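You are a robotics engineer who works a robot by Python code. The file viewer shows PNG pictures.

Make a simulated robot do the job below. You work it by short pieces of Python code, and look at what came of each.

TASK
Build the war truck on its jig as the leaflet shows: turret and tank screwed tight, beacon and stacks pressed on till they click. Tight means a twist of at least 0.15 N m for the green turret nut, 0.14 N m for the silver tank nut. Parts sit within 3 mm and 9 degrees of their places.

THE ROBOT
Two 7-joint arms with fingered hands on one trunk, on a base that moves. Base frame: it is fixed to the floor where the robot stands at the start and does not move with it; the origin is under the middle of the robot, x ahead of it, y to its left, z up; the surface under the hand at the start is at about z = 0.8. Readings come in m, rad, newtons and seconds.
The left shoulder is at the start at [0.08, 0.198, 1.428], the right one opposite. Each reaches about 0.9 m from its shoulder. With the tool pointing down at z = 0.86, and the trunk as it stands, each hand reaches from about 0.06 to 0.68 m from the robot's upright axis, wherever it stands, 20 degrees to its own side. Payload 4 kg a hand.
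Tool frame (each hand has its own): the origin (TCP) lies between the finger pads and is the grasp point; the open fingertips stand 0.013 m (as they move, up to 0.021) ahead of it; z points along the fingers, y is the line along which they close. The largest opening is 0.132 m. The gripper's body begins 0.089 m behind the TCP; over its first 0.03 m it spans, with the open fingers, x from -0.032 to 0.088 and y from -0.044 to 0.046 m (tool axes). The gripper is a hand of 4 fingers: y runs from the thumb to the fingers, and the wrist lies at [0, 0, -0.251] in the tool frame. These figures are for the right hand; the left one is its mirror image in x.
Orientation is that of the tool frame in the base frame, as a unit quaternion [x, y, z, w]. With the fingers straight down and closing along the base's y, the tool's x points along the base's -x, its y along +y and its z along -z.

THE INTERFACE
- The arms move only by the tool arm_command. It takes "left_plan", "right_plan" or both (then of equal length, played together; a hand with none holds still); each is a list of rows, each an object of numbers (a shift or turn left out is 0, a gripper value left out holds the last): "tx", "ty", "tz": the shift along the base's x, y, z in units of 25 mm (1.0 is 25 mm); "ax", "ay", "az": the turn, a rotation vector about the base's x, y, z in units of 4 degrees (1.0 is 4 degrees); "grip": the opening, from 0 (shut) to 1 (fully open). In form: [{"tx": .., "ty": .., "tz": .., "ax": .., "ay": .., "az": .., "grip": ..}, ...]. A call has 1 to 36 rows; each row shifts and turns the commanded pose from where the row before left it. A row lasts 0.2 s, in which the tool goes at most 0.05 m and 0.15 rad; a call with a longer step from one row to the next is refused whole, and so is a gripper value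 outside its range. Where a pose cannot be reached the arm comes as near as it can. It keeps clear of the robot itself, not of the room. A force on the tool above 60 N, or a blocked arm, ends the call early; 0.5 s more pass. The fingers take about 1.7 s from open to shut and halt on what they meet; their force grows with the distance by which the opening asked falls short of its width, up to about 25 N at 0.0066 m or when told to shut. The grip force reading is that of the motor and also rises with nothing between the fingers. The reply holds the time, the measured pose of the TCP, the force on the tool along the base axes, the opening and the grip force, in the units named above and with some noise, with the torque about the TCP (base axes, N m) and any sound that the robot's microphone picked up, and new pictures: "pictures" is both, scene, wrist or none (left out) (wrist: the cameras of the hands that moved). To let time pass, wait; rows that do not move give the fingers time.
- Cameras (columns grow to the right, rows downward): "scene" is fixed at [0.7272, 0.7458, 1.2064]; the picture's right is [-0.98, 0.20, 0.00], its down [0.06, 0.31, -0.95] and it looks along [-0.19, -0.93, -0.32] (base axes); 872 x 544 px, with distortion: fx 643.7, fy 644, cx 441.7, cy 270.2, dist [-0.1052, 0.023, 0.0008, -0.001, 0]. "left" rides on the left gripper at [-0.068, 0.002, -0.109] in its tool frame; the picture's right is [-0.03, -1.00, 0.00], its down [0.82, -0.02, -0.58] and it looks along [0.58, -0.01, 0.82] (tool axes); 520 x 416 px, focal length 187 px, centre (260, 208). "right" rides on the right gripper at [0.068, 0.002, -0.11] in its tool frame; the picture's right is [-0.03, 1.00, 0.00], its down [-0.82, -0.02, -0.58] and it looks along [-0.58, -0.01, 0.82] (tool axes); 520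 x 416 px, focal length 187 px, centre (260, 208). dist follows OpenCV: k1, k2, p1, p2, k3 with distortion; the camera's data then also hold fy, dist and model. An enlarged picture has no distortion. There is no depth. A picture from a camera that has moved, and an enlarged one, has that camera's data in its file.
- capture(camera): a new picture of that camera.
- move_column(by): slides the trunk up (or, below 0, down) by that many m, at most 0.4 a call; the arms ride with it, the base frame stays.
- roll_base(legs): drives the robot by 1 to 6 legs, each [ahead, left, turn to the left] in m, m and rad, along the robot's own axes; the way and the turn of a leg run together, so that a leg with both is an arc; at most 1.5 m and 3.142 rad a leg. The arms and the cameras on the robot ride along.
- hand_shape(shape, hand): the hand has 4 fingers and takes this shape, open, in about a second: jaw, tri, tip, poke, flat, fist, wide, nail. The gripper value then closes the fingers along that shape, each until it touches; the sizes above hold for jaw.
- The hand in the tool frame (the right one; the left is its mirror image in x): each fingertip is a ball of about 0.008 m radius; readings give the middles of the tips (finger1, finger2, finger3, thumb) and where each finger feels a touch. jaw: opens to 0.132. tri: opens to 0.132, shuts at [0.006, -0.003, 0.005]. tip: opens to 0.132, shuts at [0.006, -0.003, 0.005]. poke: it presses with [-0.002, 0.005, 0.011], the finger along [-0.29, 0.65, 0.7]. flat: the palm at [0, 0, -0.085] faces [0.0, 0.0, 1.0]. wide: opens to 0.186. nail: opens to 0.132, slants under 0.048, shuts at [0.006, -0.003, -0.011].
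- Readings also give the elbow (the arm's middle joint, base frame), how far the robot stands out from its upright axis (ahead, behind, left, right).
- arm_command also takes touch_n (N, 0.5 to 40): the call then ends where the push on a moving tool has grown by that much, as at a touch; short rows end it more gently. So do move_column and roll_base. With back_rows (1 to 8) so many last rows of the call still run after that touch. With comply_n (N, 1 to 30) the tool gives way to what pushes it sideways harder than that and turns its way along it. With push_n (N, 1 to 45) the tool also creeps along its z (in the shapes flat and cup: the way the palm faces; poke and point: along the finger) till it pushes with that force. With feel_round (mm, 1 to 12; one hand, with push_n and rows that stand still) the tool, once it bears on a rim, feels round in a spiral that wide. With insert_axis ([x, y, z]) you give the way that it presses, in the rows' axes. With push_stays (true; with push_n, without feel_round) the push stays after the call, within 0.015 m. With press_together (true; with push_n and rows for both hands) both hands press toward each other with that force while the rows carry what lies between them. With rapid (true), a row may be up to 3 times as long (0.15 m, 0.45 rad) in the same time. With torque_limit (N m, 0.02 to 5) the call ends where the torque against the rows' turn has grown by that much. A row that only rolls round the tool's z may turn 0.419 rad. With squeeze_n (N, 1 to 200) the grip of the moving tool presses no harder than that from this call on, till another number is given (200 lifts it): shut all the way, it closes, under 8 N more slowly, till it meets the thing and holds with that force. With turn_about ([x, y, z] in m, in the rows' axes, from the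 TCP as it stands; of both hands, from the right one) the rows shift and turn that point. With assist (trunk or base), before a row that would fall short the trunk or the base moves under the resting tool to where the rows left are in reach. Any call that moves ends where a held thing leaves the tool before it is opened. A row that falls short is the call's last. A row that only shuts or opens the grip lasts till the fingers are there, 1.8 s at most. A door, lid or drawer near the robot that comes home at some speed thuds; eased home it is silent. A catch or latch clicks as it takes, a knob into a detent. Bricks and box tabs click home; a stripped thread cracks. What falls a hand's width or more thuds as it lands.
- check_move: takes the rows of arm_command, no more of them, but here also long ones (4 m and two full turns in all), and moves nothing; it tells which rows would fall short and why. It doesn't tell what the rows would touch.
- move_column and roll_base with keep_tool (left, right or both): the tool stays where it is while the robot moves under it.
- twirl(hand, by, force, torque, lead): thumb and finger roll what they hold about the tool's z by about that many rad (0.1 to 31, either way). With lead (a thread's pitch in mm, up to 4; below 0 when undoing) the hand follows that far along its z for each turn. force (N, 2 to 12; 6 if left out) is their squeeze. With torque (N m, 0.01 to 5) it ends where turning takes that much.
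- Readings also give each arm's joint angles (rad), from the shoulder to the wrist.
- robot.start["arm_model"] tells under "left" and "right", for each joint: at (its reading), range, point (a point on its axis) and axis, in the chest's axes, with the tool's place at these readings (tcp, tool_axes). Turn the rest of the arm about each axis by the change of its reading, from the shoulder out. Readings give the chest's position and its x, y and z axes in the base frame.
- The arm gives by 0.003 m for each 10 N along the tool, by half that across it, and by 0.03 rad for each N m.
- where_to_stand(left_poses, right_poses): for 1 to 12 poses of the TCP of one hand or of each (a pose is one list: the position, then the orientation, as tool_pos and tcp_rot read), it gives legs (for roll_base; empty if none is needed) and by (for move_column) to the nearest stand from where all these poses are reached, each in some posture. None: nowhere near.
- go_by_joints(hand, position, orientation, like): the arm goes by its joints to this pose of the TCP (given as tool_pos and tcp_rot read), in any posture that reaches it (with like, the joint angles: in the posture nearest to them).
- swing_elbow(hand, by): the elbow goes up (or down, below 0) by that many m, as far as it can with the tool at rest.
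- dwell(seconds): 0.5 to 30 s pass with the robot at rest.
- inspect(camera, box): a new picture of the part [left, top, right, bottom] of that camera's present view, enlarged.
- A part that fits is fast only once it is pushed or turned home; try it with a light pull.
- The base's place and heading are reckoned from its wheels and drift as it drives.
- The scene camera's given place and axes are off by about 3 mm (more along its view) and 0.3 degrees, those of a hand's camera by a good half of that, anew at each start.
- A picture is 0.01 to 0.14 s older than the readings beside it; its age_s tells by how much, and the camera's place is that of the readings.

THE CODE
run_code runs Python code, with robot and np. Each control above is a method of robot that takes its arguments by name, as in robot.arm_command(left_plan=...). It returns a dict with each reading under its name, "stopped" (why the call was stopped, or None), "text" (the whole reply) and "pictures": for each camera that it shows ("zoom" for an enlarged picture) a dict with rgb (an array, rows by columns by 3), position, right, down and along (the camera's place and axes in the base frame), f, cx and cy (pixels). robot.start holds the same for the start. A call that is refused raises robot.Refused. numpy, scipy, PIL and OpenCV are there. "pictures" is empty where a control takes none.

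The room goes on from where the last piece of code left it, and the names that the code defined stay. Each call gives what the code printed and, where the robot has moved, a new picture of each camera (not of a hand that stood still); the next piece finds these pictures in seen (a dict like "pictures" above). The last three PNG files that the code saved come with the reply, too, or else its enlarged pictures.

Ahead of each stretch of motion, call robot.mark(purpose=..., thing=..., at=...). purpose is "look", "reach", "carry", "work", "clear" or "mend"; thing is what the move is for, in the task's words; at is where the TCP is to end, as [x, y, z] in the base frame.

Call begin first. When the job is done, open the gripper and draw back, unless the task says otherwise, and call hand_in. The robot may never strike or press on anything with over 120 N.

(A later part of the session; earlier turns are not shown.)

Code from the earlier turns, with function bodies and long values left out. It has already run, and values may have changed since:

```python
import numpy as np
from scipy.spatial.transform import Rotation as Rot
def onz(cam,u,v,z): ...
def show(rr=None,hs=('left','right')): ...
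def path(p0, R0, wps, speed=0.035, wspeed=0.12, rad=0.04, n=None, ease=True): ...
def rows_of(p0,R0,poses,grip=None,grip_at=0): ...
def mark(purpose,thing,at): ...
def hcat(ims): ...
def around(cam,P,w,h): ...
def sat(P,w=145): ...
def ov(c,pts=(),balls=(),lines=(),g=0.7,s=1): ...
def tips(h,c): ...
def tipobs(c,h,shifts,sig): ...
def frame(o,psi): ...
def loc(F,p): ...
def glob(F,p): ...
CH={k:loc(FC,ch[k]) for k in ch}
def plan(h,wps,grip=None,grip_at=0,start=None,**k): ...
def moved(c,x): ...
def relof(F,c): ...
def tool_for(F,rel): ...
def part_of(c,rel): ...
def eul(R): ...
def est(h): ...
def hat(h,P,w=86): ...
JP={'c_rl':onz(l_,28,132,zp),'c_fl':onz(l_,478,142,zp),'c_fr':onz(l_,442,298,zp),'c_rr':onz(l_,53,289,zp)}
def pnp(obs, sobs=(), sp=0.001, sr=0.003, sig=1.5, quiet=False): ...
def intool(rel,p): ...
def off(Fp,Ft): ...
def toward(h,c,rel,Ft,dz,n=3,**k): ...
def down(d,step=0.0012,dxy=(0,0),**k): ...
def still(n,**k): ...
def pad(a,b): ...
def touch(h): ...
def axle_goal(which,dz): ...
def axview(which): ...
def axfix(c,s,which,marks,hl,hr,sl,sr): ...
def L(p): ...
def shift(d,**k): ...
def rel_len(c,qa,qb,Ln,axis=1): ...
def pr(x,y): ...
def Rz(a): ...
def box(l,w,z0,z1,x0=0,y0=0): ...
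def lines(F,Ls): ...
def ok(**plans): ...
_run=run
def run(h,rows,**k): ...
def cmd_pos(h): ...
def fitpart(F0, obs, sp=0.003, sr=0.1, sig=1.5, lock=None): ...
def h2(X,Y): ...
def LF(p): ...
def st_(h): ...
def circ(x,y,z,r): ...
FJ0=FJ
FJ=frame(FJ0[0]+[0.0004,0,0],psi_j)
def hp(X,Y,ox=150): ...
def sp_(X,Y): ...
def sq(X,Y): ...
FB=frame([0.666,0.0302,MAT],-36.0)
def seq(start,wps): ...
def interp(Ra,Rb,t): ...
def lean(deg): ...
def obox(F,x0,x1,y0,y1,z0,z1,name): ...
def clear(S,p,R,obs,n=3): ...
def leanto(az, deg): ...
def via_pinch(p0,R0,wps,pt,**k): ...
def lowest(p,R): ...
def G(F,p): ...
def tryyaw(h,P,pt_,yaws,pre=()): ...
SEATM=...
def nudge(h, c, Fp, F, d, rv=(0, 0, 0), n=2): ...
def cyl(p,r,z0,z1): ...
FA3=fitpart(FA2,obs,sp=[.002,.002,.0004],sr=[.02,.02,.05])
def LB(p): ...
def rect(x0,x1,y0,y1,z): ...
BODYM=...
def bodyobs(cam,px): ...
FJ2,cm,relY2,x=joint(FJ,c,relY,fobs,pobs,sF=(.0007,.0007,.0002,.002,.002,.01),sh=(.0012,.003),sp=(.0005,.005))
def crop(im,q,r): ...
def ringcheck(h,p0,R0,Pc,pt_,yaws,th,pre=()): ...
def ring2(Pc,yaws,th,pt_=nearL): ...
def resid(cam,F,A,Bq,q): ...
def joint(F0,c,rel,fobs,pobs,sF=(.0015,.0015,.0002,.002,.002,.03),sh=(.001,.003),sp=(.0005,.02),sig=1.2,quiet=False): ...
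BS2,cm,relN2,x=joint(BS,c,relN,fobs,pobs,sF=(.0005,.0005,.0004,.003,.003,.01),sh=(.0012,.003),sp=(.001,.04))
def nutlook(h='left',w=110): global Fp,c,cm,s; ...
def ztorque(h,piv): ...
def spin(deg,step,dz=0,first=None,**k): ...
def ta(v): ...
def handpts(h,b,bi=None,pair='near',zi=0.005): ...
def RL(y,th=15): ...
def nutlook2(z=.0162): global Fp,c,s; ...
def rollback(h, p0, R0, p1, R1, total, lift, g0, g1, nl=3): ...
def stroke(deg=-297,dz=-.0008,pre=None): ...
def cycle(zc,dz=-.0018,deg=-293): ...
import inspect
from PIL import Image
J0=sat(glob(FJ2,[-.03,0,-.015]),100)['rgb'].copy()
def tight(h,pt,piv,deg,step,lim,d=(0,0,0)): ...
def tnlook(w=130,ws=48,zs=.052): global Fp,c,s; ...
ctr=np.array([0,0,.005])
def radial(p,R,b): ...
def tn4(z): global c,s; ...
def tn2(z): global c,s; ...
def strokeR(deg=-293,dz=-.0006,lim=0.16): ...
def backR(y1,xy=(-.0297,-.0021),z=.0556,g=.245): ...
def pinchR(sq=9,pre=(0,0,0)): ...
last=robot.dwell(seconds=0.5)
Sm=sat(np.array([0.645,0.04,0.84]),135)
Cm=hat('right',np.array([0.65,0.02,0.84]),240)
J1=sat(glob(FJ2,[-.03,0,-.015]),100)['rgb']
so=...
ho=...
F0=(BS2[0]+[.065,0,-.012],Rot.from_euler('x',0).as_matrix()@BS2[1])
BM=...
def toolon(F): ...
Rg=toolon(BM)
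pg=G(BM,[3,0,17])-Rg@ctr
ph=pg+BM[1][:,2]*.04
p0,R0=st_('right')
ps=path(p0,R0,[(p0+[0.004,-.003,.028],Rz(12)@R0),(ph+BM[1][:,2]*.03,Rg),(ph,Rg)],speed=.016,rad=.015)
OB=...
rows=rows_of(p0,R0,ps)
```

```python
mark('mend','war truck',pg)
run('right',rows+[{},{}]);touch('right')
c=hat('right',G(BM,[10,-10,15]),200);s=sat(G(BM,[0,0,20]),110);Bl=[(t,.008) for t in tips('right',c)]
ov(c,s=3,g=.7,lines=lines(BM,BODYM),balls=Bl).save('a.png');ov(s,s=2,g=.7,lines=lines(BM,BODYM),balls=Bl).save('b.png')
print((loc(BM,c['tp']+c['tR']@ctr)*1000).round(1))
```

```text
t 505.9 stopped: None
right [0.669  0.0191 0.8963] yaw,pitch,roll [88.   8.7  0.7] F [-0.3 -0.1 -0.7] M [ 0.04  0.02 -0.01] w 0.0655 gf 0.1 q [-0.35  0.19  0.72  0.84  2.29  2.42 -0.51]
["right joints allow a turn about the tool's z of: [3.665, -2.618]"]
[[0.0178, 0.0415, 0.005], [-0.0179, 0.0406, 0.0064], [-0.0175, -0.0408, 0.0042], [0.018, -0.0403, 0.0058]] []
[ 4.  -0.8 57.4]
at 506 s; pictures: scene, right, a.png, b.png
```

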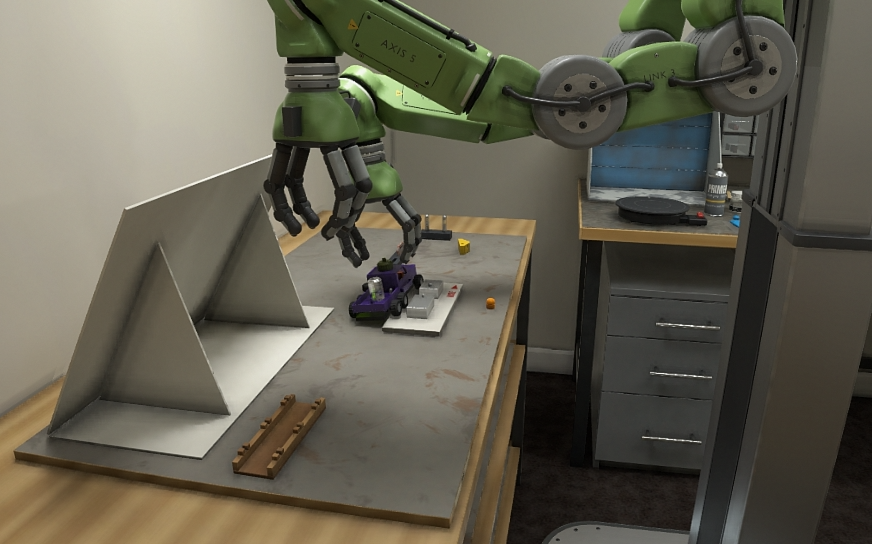

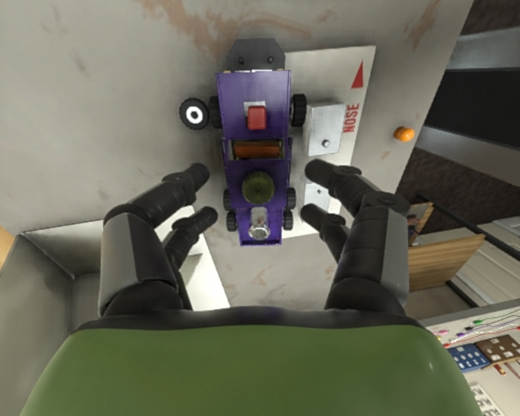

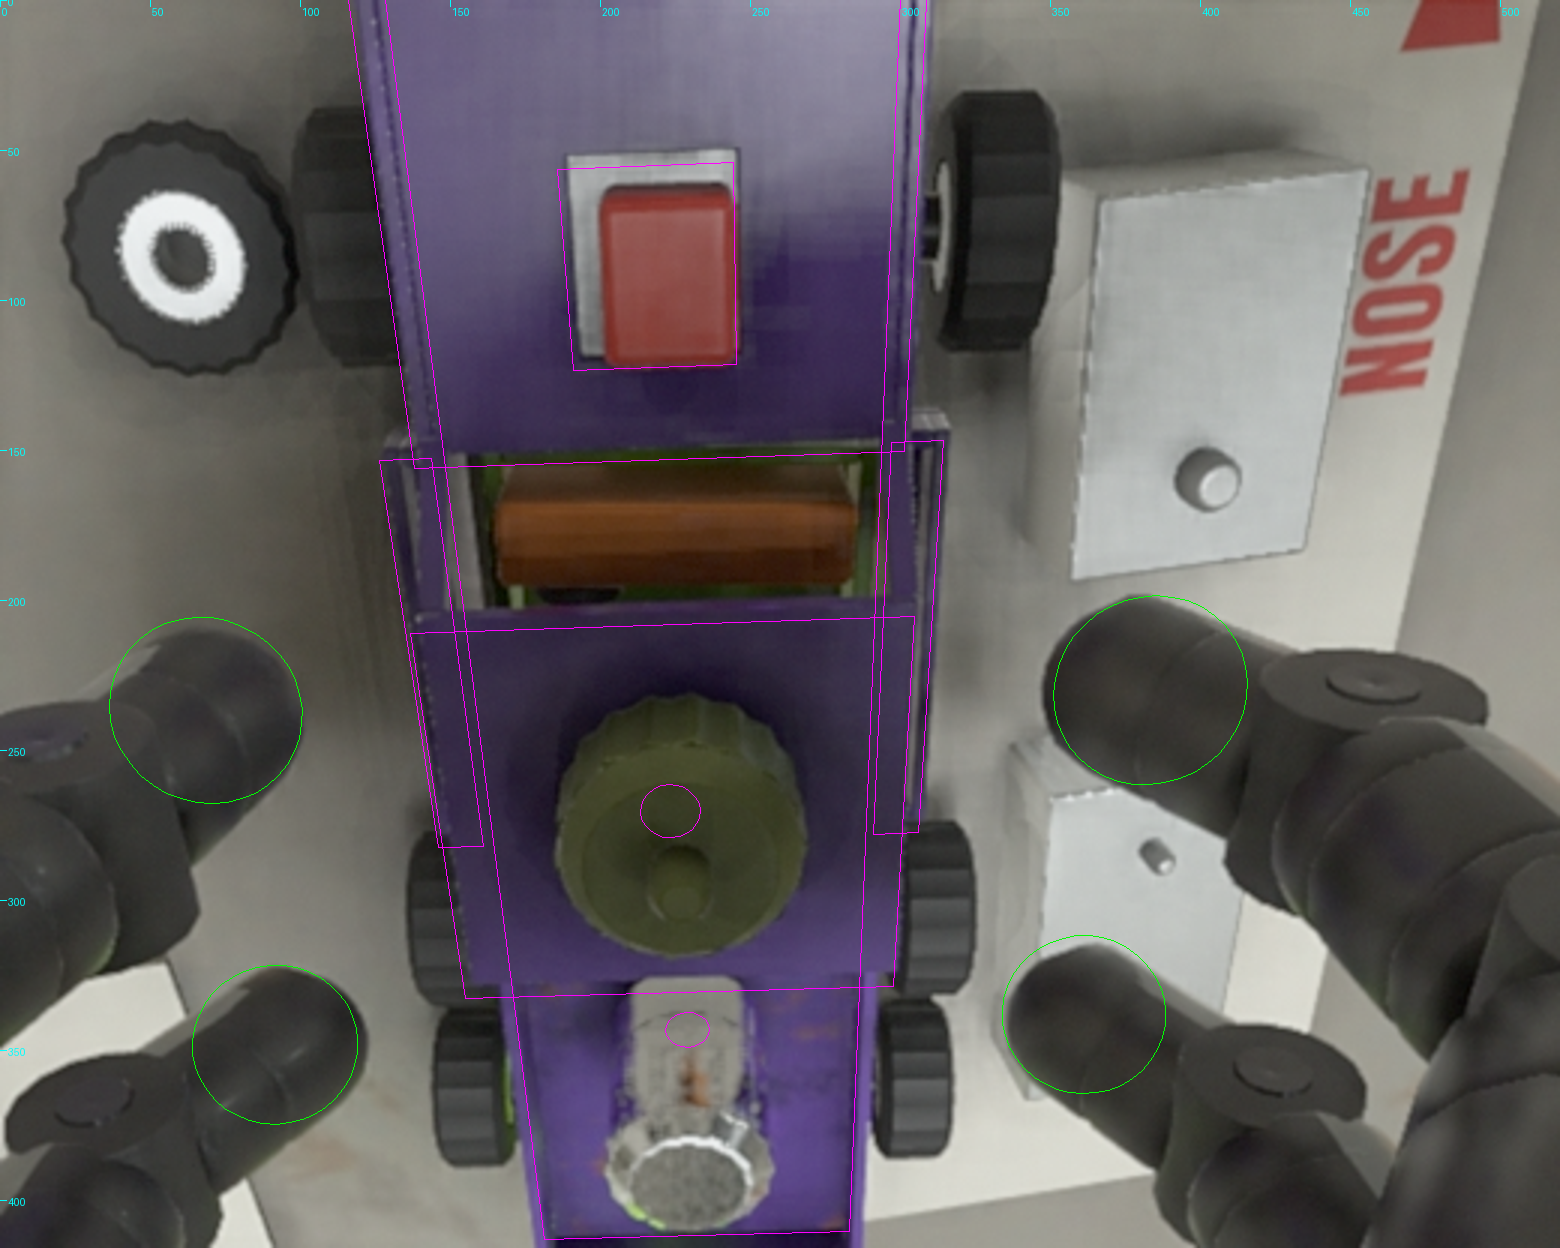

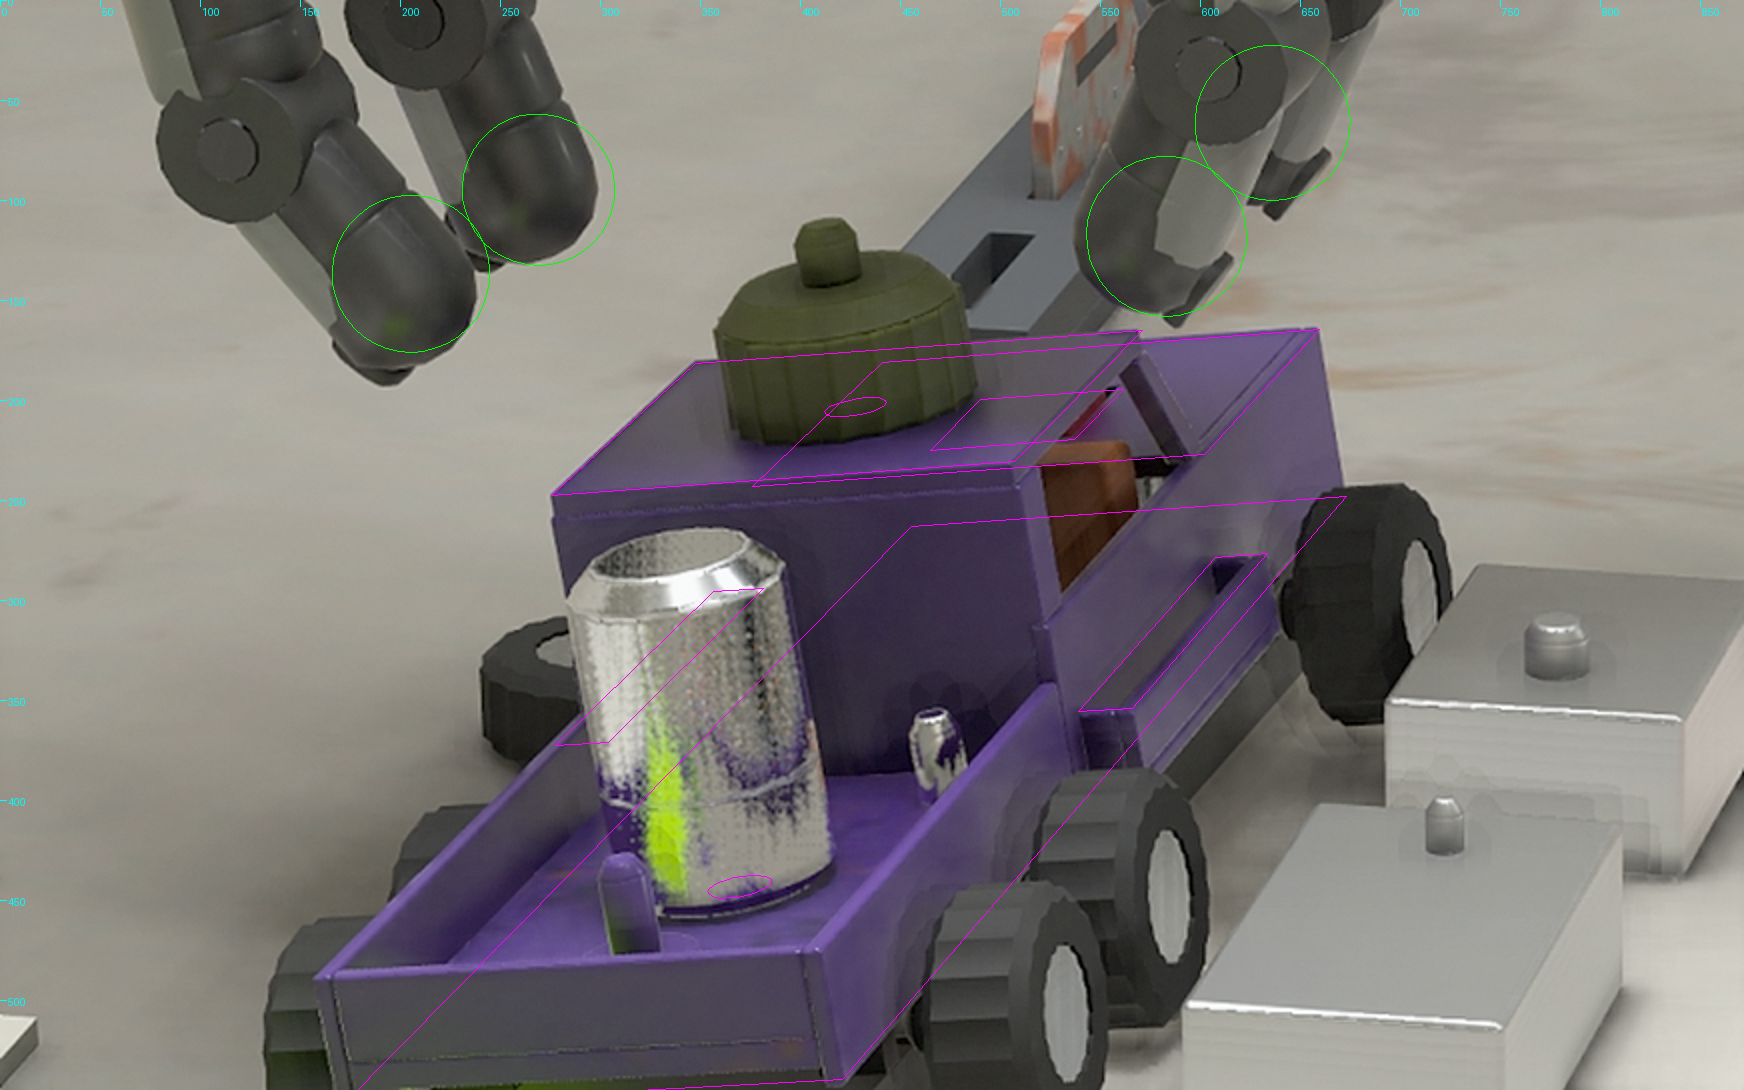

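```python
cH=c;sH=s
d=-BM[1][:,2]
rows=[shift(d*a) for a in (.006,.009,.009,.008,.005,.003)]
run('right',rows,touch_n=3);touch('right')
c=hat('right',G(BM,[10,0,15]),200);s=sat(G(BM,[0,0,20]),90);Bl=[(t,.008) for t in tips('right',c)]
hcat([ov(c,s=2,g=.7,lines=lines(BM,BODYM),balls=Bl),ov(s,s=1,g=.7,lines=lines(BM,BODYM),balls=Bl)]).save('a.png')
print((loc(BM,c['tp']+c['tR']@ctr)*1000).round(1))
```

```text
t 508.0 stopped: None
right [0.6646 0.0206 0.8561] yaw,pitch,roll [87.9  8.7  0.7] F [-0.4  0.2  0.8] M [0.02 0.01 0.02] w 0.0655 gf 0.0 q [-0.36  0.21  0.6   0.86  2.39  2.27 -0.41]
["right joints allow a turn about the tool's z of: [3.491, -2.618]"]
[[0.0178, 0.0415, 0.005], [-0.0179, 0.0406, 0.0064], [-0.0175, -0.0408, 0.0042], [0.018, -0.0403, 0.0058]] []
[ 2.  -0.6 16.6]
at 508 s; pictures: scene, right, a.png
```

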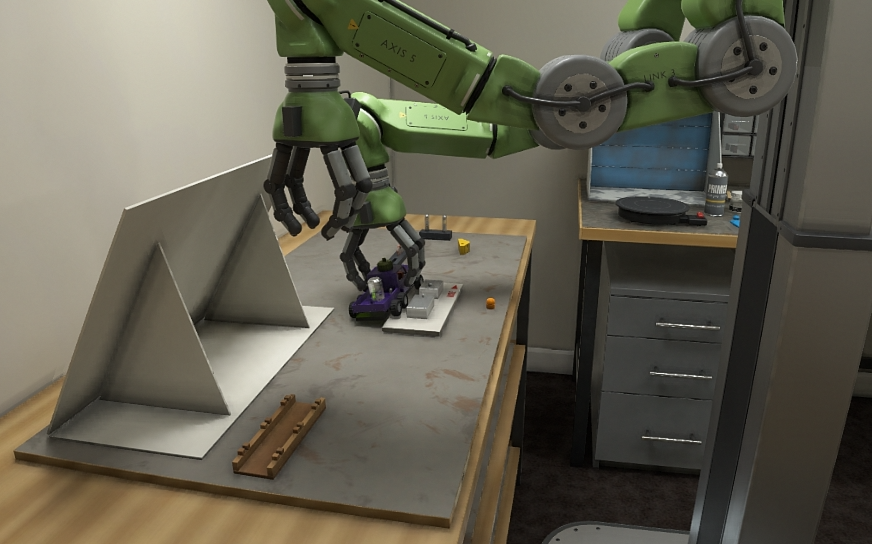

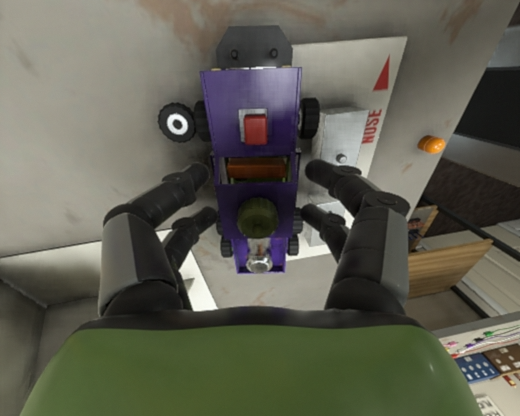

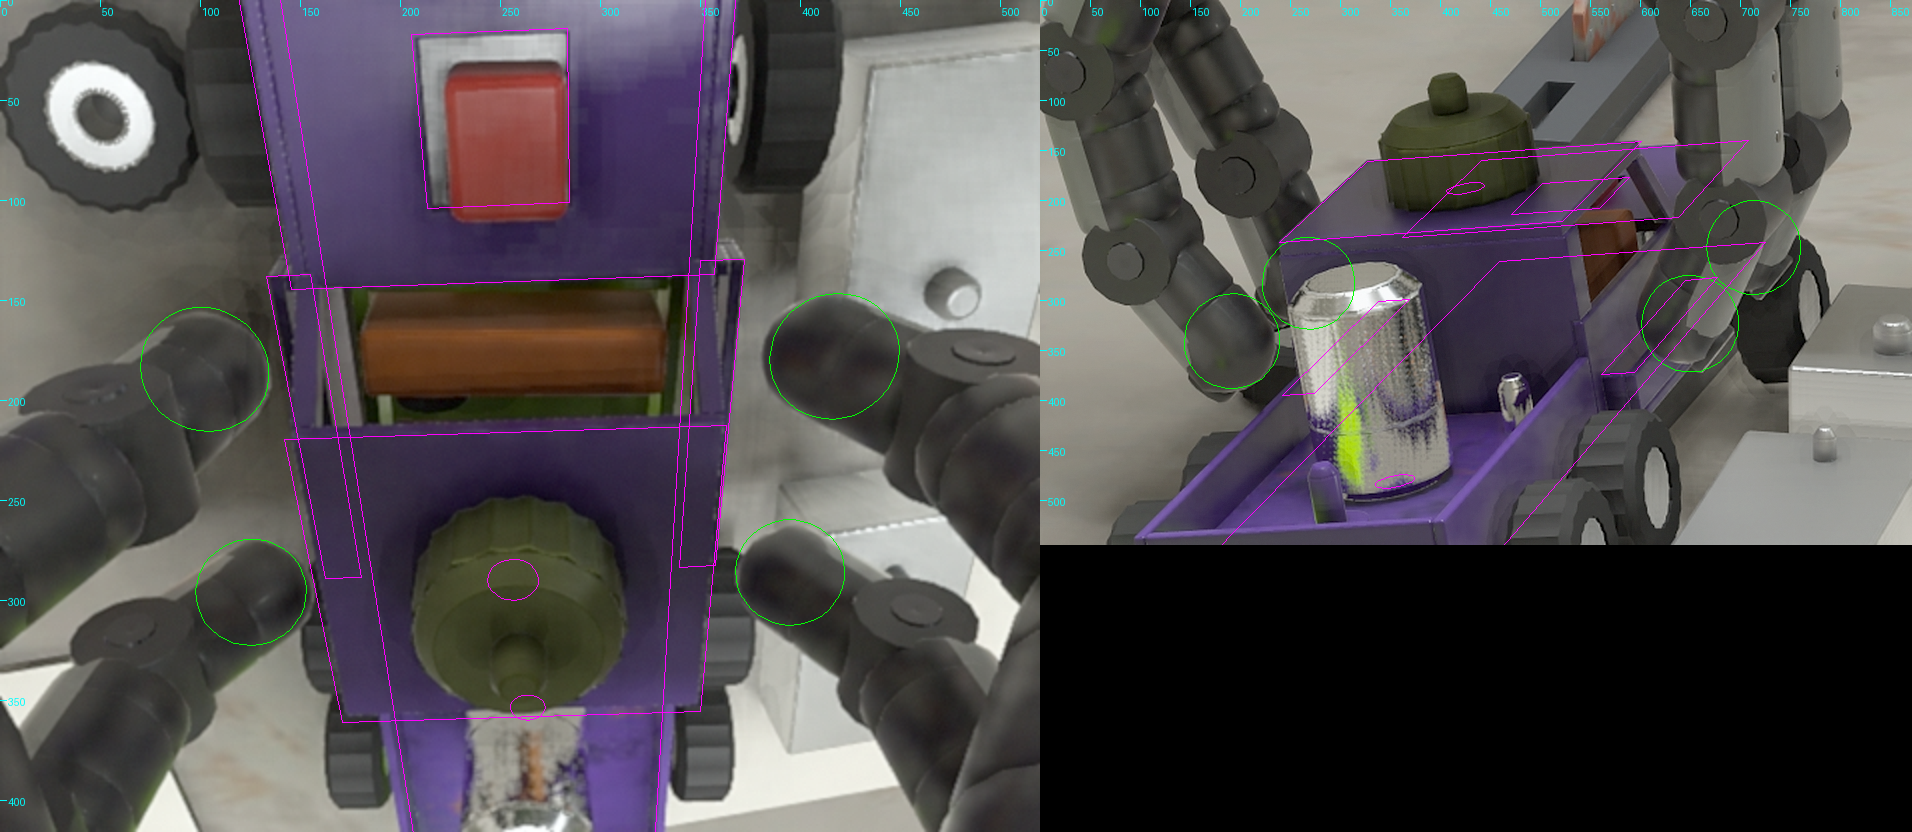

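```python
_run('right',[dict(grip=0.0),{},{},{}],squeeze_n=14);touch('right')
c=hat('right',G(BM,[10,0,15]),200);s=sat(G(BM,[0,0,20]),90);Bl=[(t,.008) for t in tips('right',c)]
hcat([ov(c,s=2,g=.7,lines=lines(BM,BODYM),balls=Bl),ov(s,s=1,g=.7,lines=lines(BM,BODYM),balls=Bl)]).save('a.png')
print((loc(BM,c['tp']+c['tR']@ctr)*1000).round(1))
```

```text
t 509.9 stopped: None
right [0.6648 0.0225 0.8613] yaw,pitch,roll [88.1  8.8  0.8] F [0.  1.7 4. ] M [0.06 0.14 0.  ] w 0.0373 gf 6.0 q [-0.36  0.22  0.61  0.85  2.38  2.29 -0.42]
["right joints allow a turn about the tool's z of: [3.491, -2.618]"]
[[0.0183, 0.0255, 0.0052], [-0.0186, 0.0308, 0.0041], [-0.0183, -0.0236, 0.003], [0.0182, -0.0212, 0.004]] ['right_touch: [[0.0189, 0.029, 0.0123], -, -, -]']
[ 1.   0.3 21.1]
at 510 s; pictures: scene, right, a.png
```

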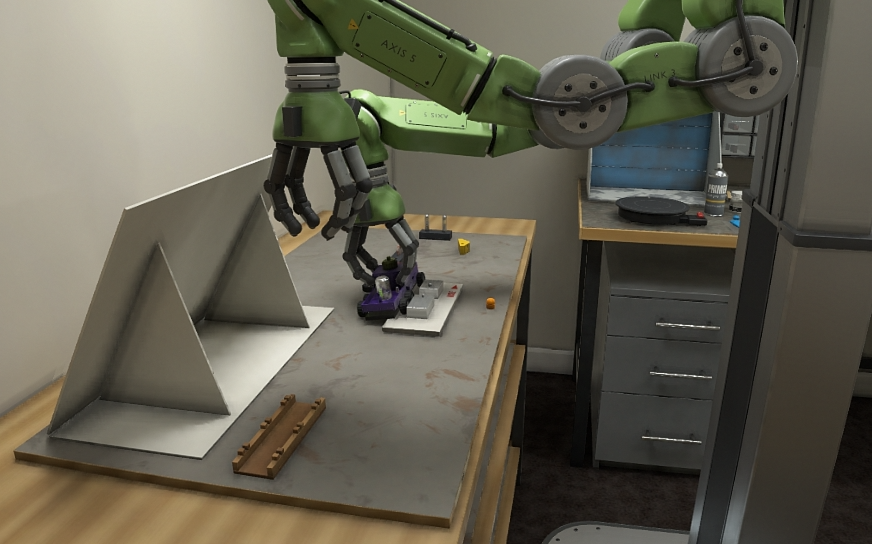

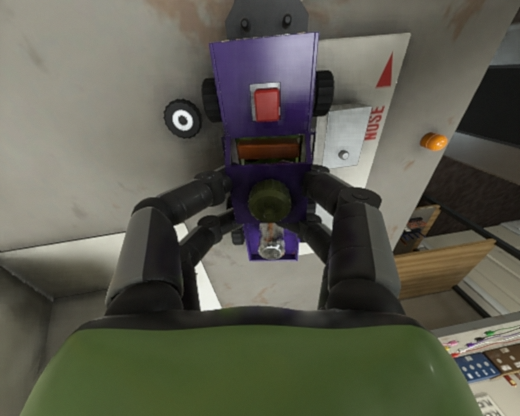

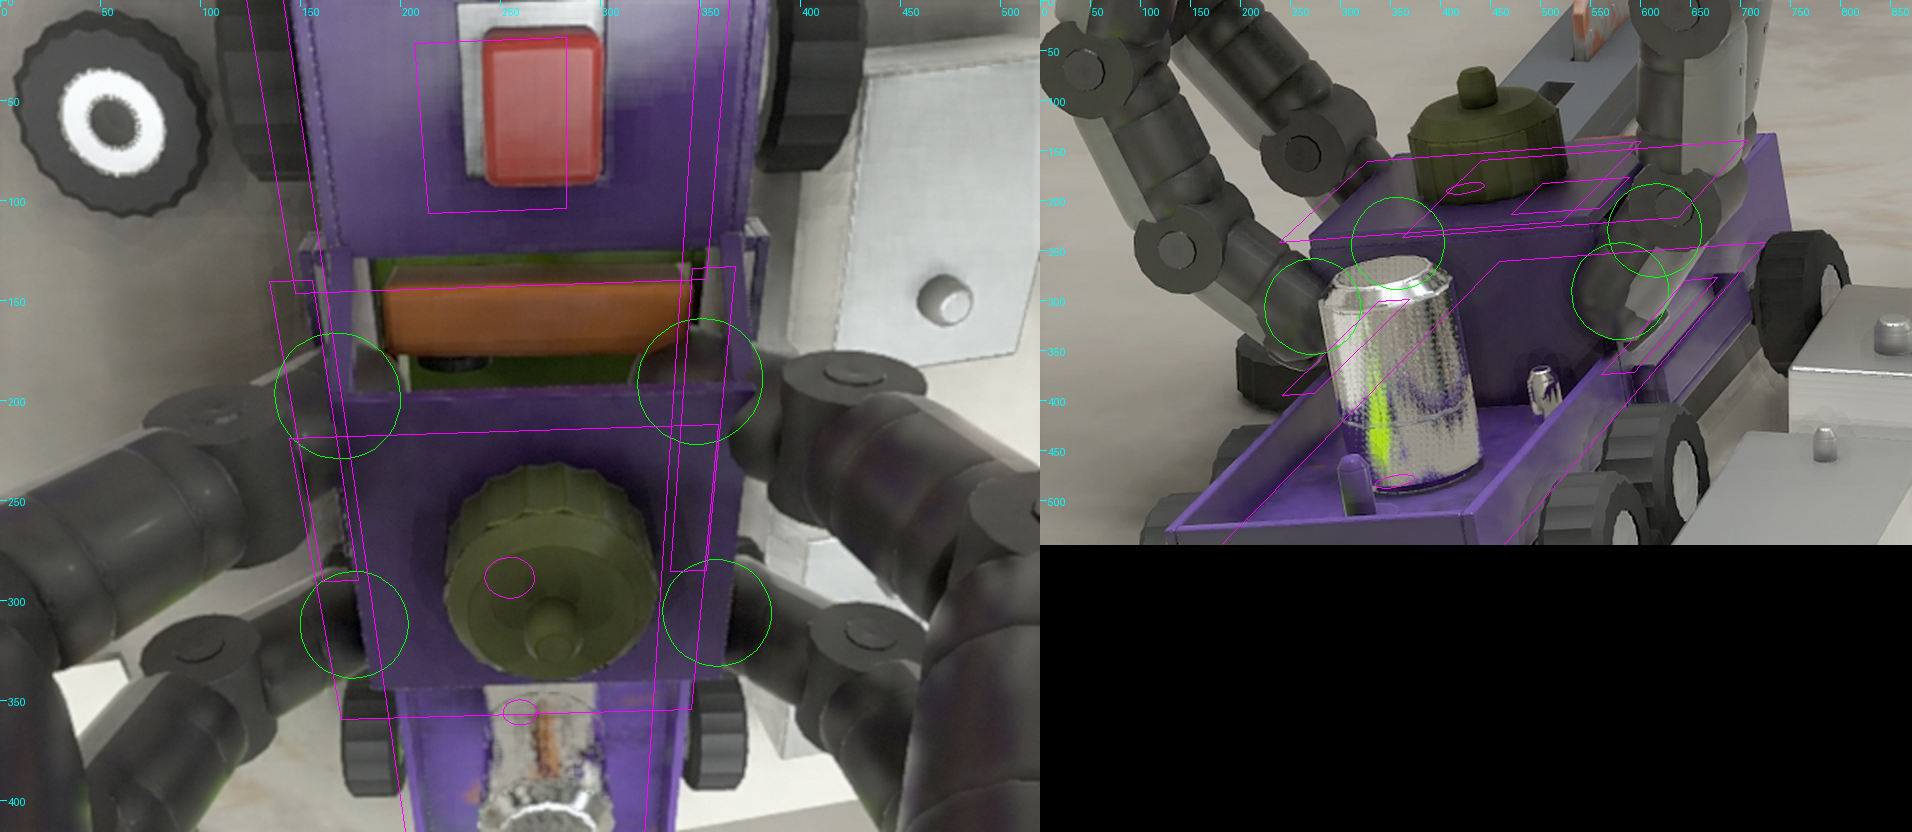

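```python
print(last['text'][:1500]);print((loc(BM,cmd_pos('right')+c['tR']@ctr)*1000).round(1))
c=hat('right',G(BM,[20,0,15]),260);s=sat(G(BM,[0,0,15]),120);Bl=[(t,.008) for t in tips('right',c)]
ov(c,s=3,g=.65,balls=Bl).save('a.png');ov(s,s=2,g=.65,balls=Bl).save('b.png')
```

```text
time: 509.9
left_tool_pos: [0.7247, 0.0236, 1.0219]
left_tcp_rot: [0.888, 0.46, 0.003, 0.001]
left_wrist_force: [-0.6, -0.8, 1.0]
left_mean force: [-0.01, 0.12, 0.14]
left_moment: [0.0, 0.0, -0.02]
left_gripper_width: 0.0298
left_grip_force: 0.0
left_shape: tip
left_fingertips: [[-0.0183, 0.0234, 0.0058], [0.0177, 0.0227, 0.0049], [0.0178, -0.023, 0.0053], [-0.0188, -0.0227, 0.0051]]
left_joint angles: [0.143, -0.201, 1.328, 0.937, 1.838, 2.866, 1.473]
left_elbow: [0.4447, 0.0907, 1.16]
right_tool_pos: [0.6218, -0.2363, 0.8613]
right_tcp_rot: [-0.539, 0.839, 0.067, -0.038]
right_wrist_force: [0.7, 1.6, 4.0]
right_mean force: [0.33, -0.27, 5.5]
right_moment: [0.11, 0.11, 0.0]
right_gripper_width: 0.0373
right_grip_force: 6.0
right_shape: jaw
right_fingertips: [[0.0183, 0.0255, 0.0052], [-0.0186, 0.0308, 0.0041], [-0.0183, -0.0236, 0.003], [0.0182, -0.0212, 0.004]]
right_touch: [[0.0189, 0.029, 0.0123], -, -, -]
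right_joint angles: [-0.36, 0.22, 0.611, 0.85, 2.377, 2.288, -0.424]
right_elbow: [0.3439, -0.2476, 1.113]
right joints allow a turn about the tool's z of: [3.491, -2.618]
trunk travel left (down, up): [-0.774, 0.066]
robot x, y, heading: [0.1644, -0.024, -0.395]
stands out: [0.601, 0.275, 0.304, 0.284]
chest position: [0.1669, -0.0267, 1.3638]
chest axes: [[0.924, -0.3824, -0.0012], [0.3824, 0.924, -0.0008], [0.0015, 0.0003, 1.0]]
[ 3.2  1.7 18.7]
at 515 s; pictures: scene, right, a.png, b.png
```

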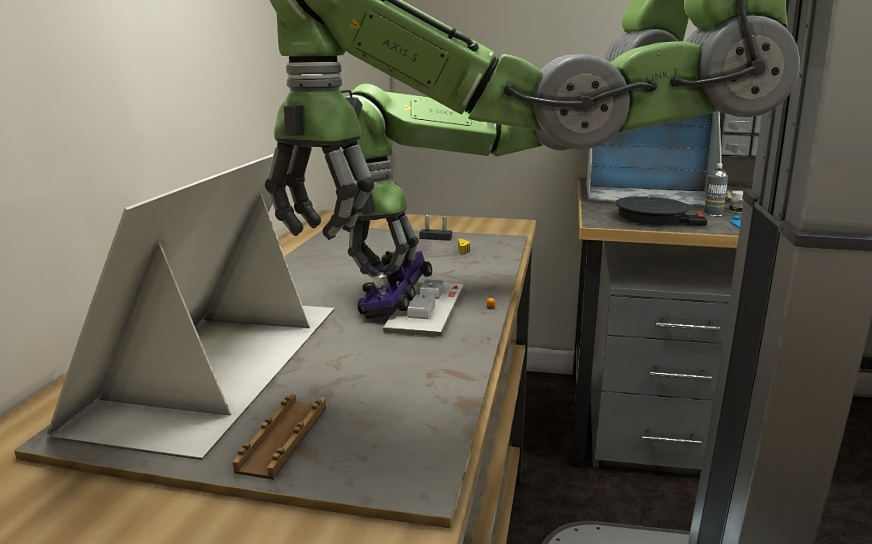

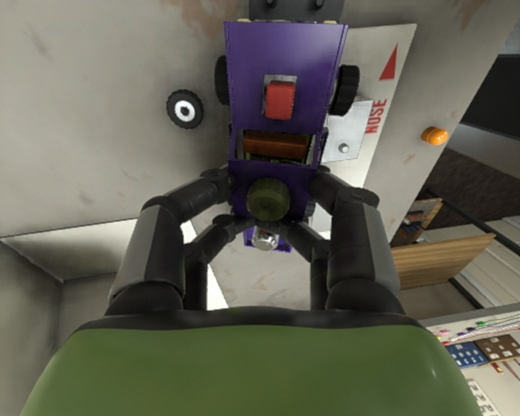

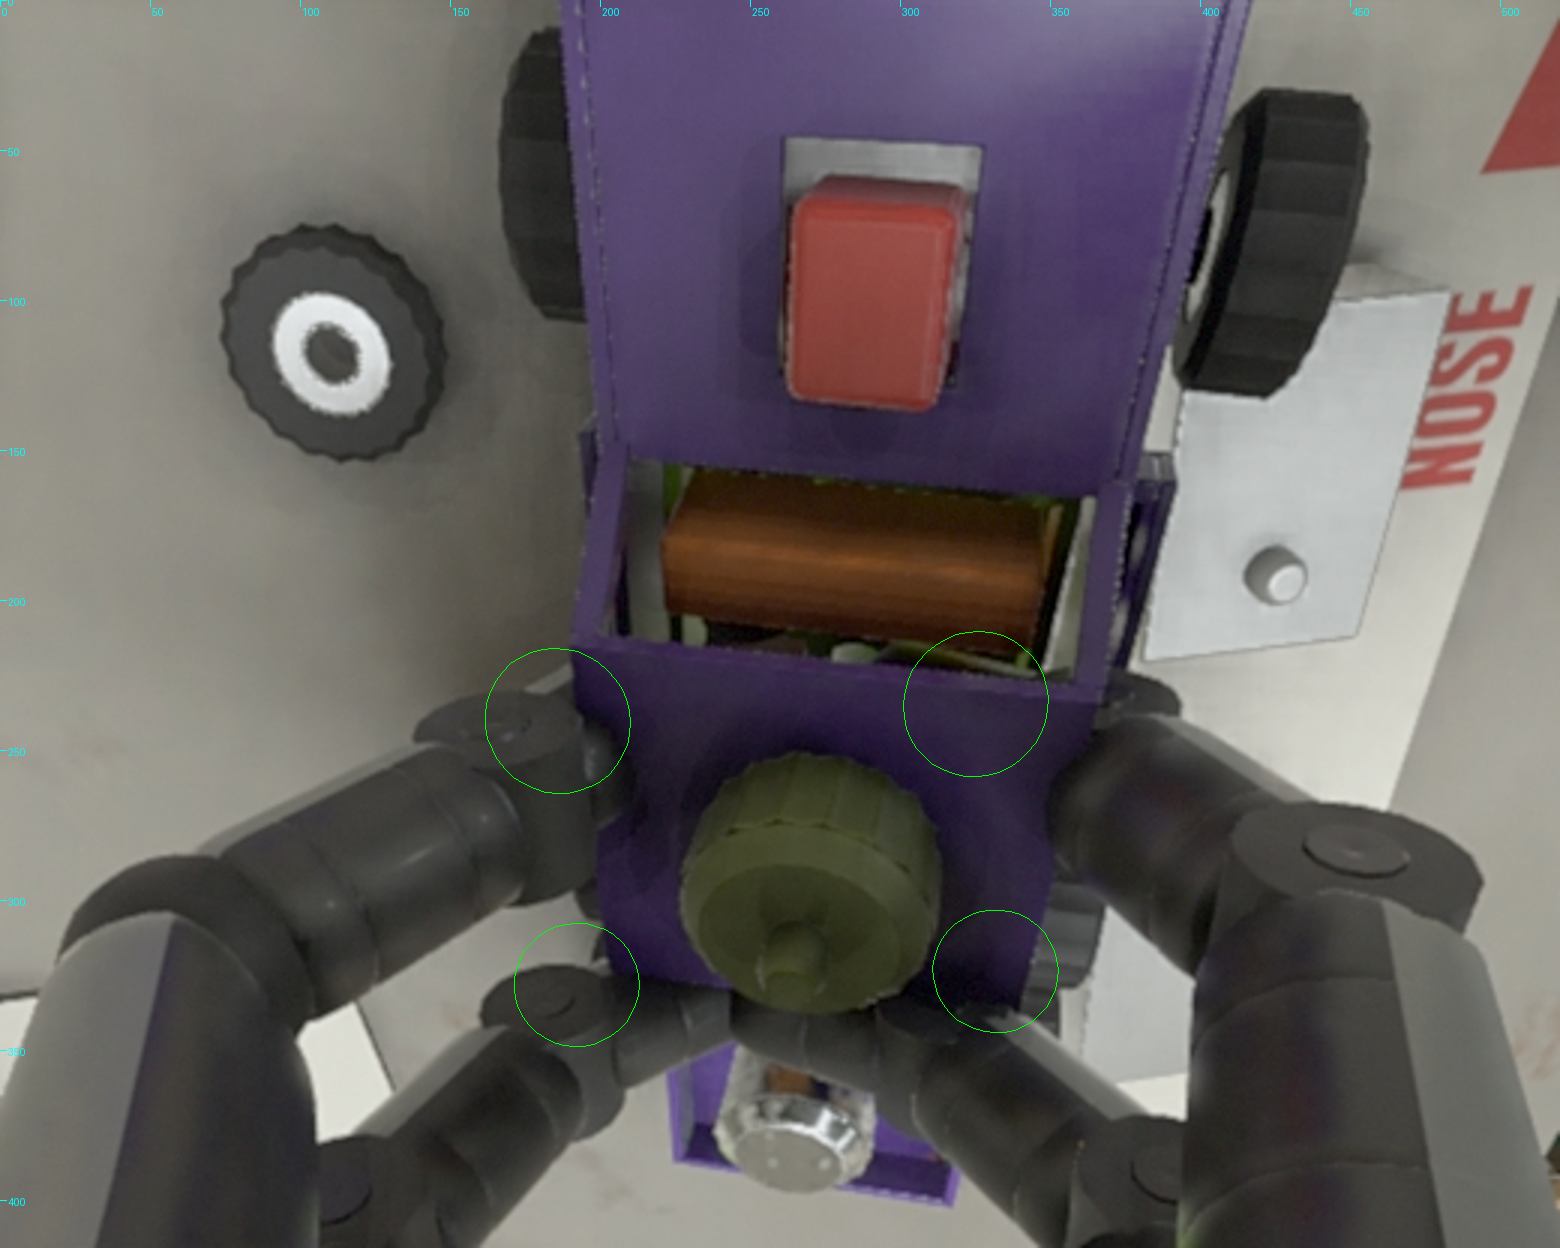

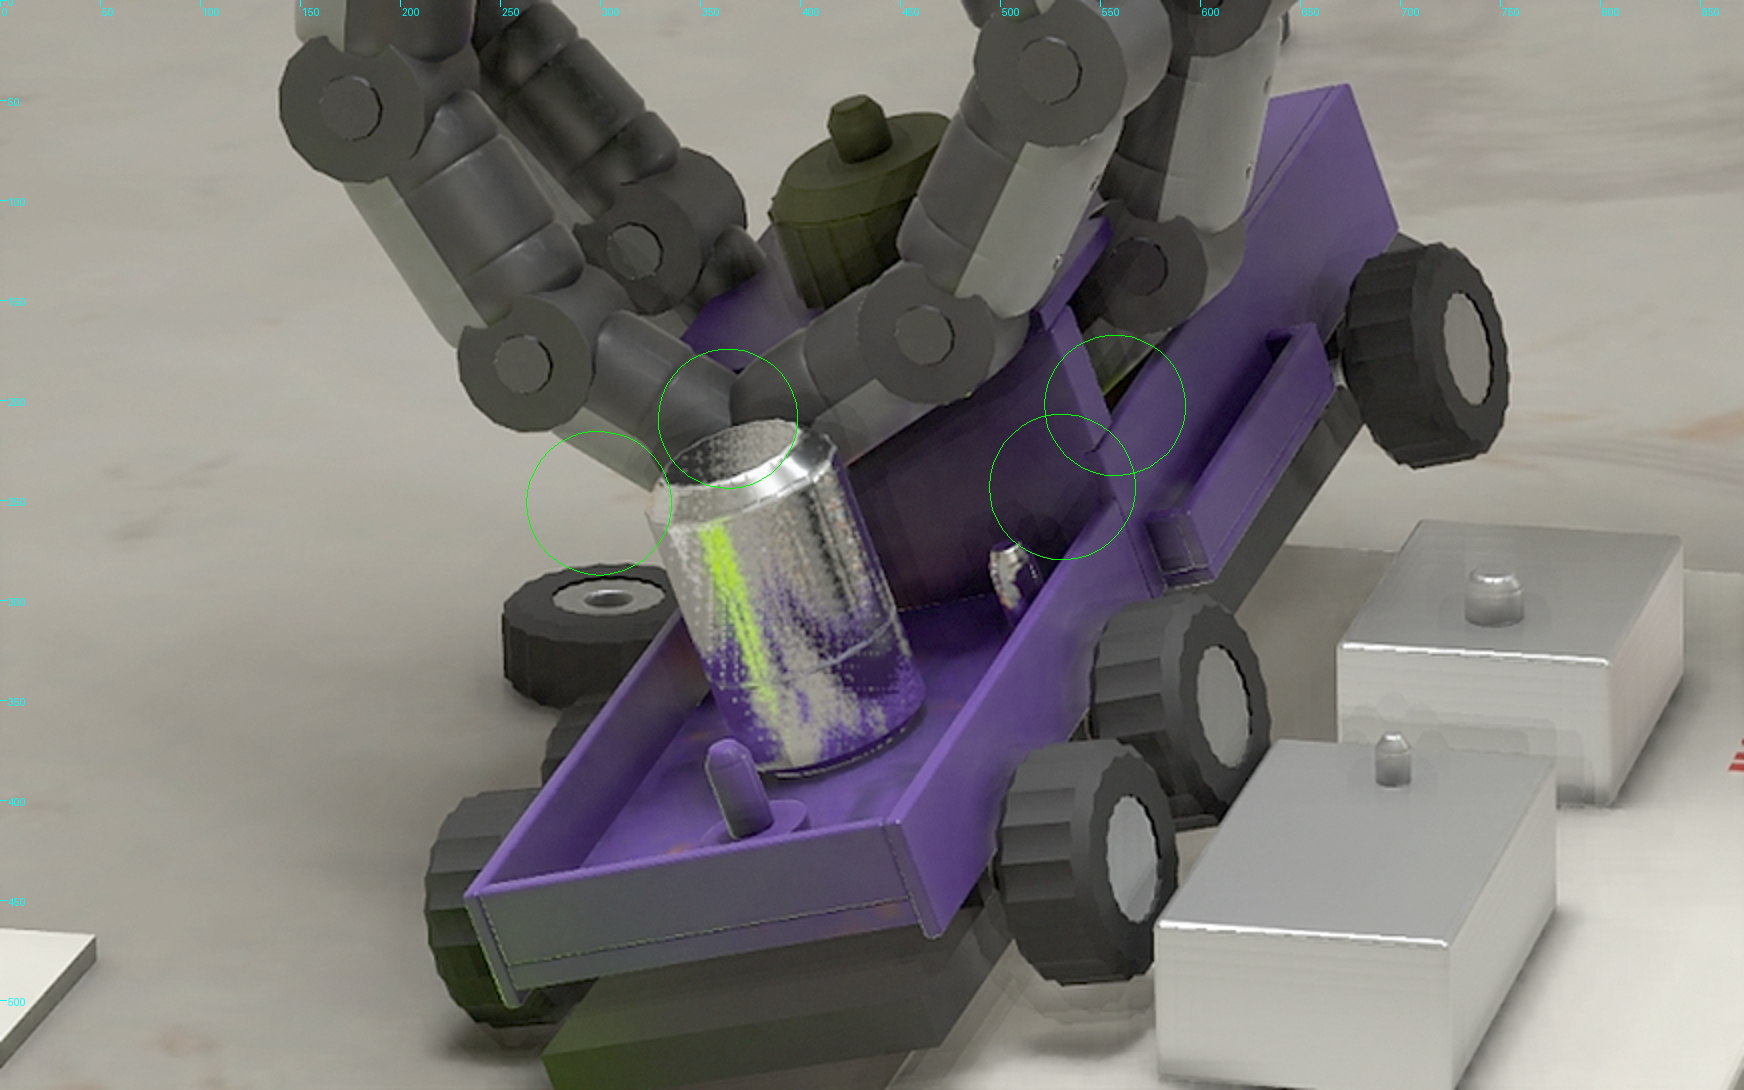

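```python
last=robot.dwell(seconds=0.5);show(hs=('right',));touch('right');print(last['right_mean force'])
c=hat('right',G(BM,[22,-5,32]),110);Bl=[(t,.008) for t in tips('right',c)]
ov(c,s=3,g=.5,balls=Bl).save('a.png')
s=sat(G(BM,[5,-22,30]),36);ov(s,s=2,g=.5,balls=Bl).save('b.png')
print((loc(BM,c['tp']+c['tR']@ctr)*1000).round(1),(loc(BM,cmd_pos('right')+c['tR']@ctr)*1000).round(1))
for l in SEATM: print((np.array(l)*1000).round(1).tolist())
print(loc(BS2,FA3[0]) if 'FA3' in globals() else '',loc(BS2,FB[0]))
```

```text
t 519.3 stopped: None
right [0.6671 0.0211 0.8665] yaw,pitch,roll [88.5  7.1  3.5] F [ 0.2 -0.5 38.8] M [ 4.52 -1.94 -0.05] w 0.0152 gf 14.2 q [-0.34  0.18  0.62  0.9   2.42  2.27 -0.43]
[[0.0182, 0.0185, 0.0034], [-0.0177, 0.0048, 0.0006], [-0.018, -0.0045, 0.0015], [0.0194, -0.0123, 0.0041]] ['right_touch: [[0.0153, 0.0147, 0.0042], -, -, -]']
[1.04, 0.64, 21.51]
[ 0.   1.2 27.9] [ 2.8  0.9 17.2]
[[-7.6, -6.1, 0.0], [9.0, -6.1, 0.0], [9.0, 6.1, 0.0], [-7.6, 6.1, 0.0], [-7.6, -6.1, 0.0]]
[[-7.6, -6.1, 6.2], [9.0, -6.1, 6.2], [9.0, 6.1, 6.2], [-7.6, 6.1, 6.2], [-7.6, -6.1, 6.2]]
[[-7.6, -6.1, 0.0], [-7.6, -6.1, 6.2]]
[[9.0, -6.1, 0.0], [9.0, -6.1, 6.2]]
[[9.0, 6.1, 0.0], [9.0, 6.1, 6.2]]
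[[-7.6, 6.1, 0.0], [-7.6, 6.1, 6.2]]
[[-8.5, -6.1, 6.2], [-3.7, -6.1, 6.2], [-3.7, 6.1, 6.2], [-8.5, 6.1, 6.2], [-8.5, -6.1, 6.2]]
[[-8.5, -6.1, 25.8], [-3.7, -6.1, 25.8], [-3.7, 6.1, 25.8], [-8.5, 6.1, 25.8], [-8.5, -6.1, 25.8]]
[[-8.5, -6.1, 6.2], [-8.5, -6.1, 25.8]]
[[-3.7, -6.1, 6.2], [-3.7, -6.1, 25.8]]
[[-3.7, 6.1, 6.2], [-3.7, 6.1, 25.8]]
[[-8.5, 6.1, 6.2], [-8.5, 6.1, 25.8]]
[[-2.3, -2.3, 6.2], [2.3, -2.3, 6.2], [2.3, 2.3, 6.2], [-2.3, 2.3, 6.2], [-2.3, -2.3, 6.2]]
[ 0.0035  0.1308 -0.0411] [ 0.0051  0.0684 -0.0412]
at 522 s; pictures: scene, a.png, b.png
```

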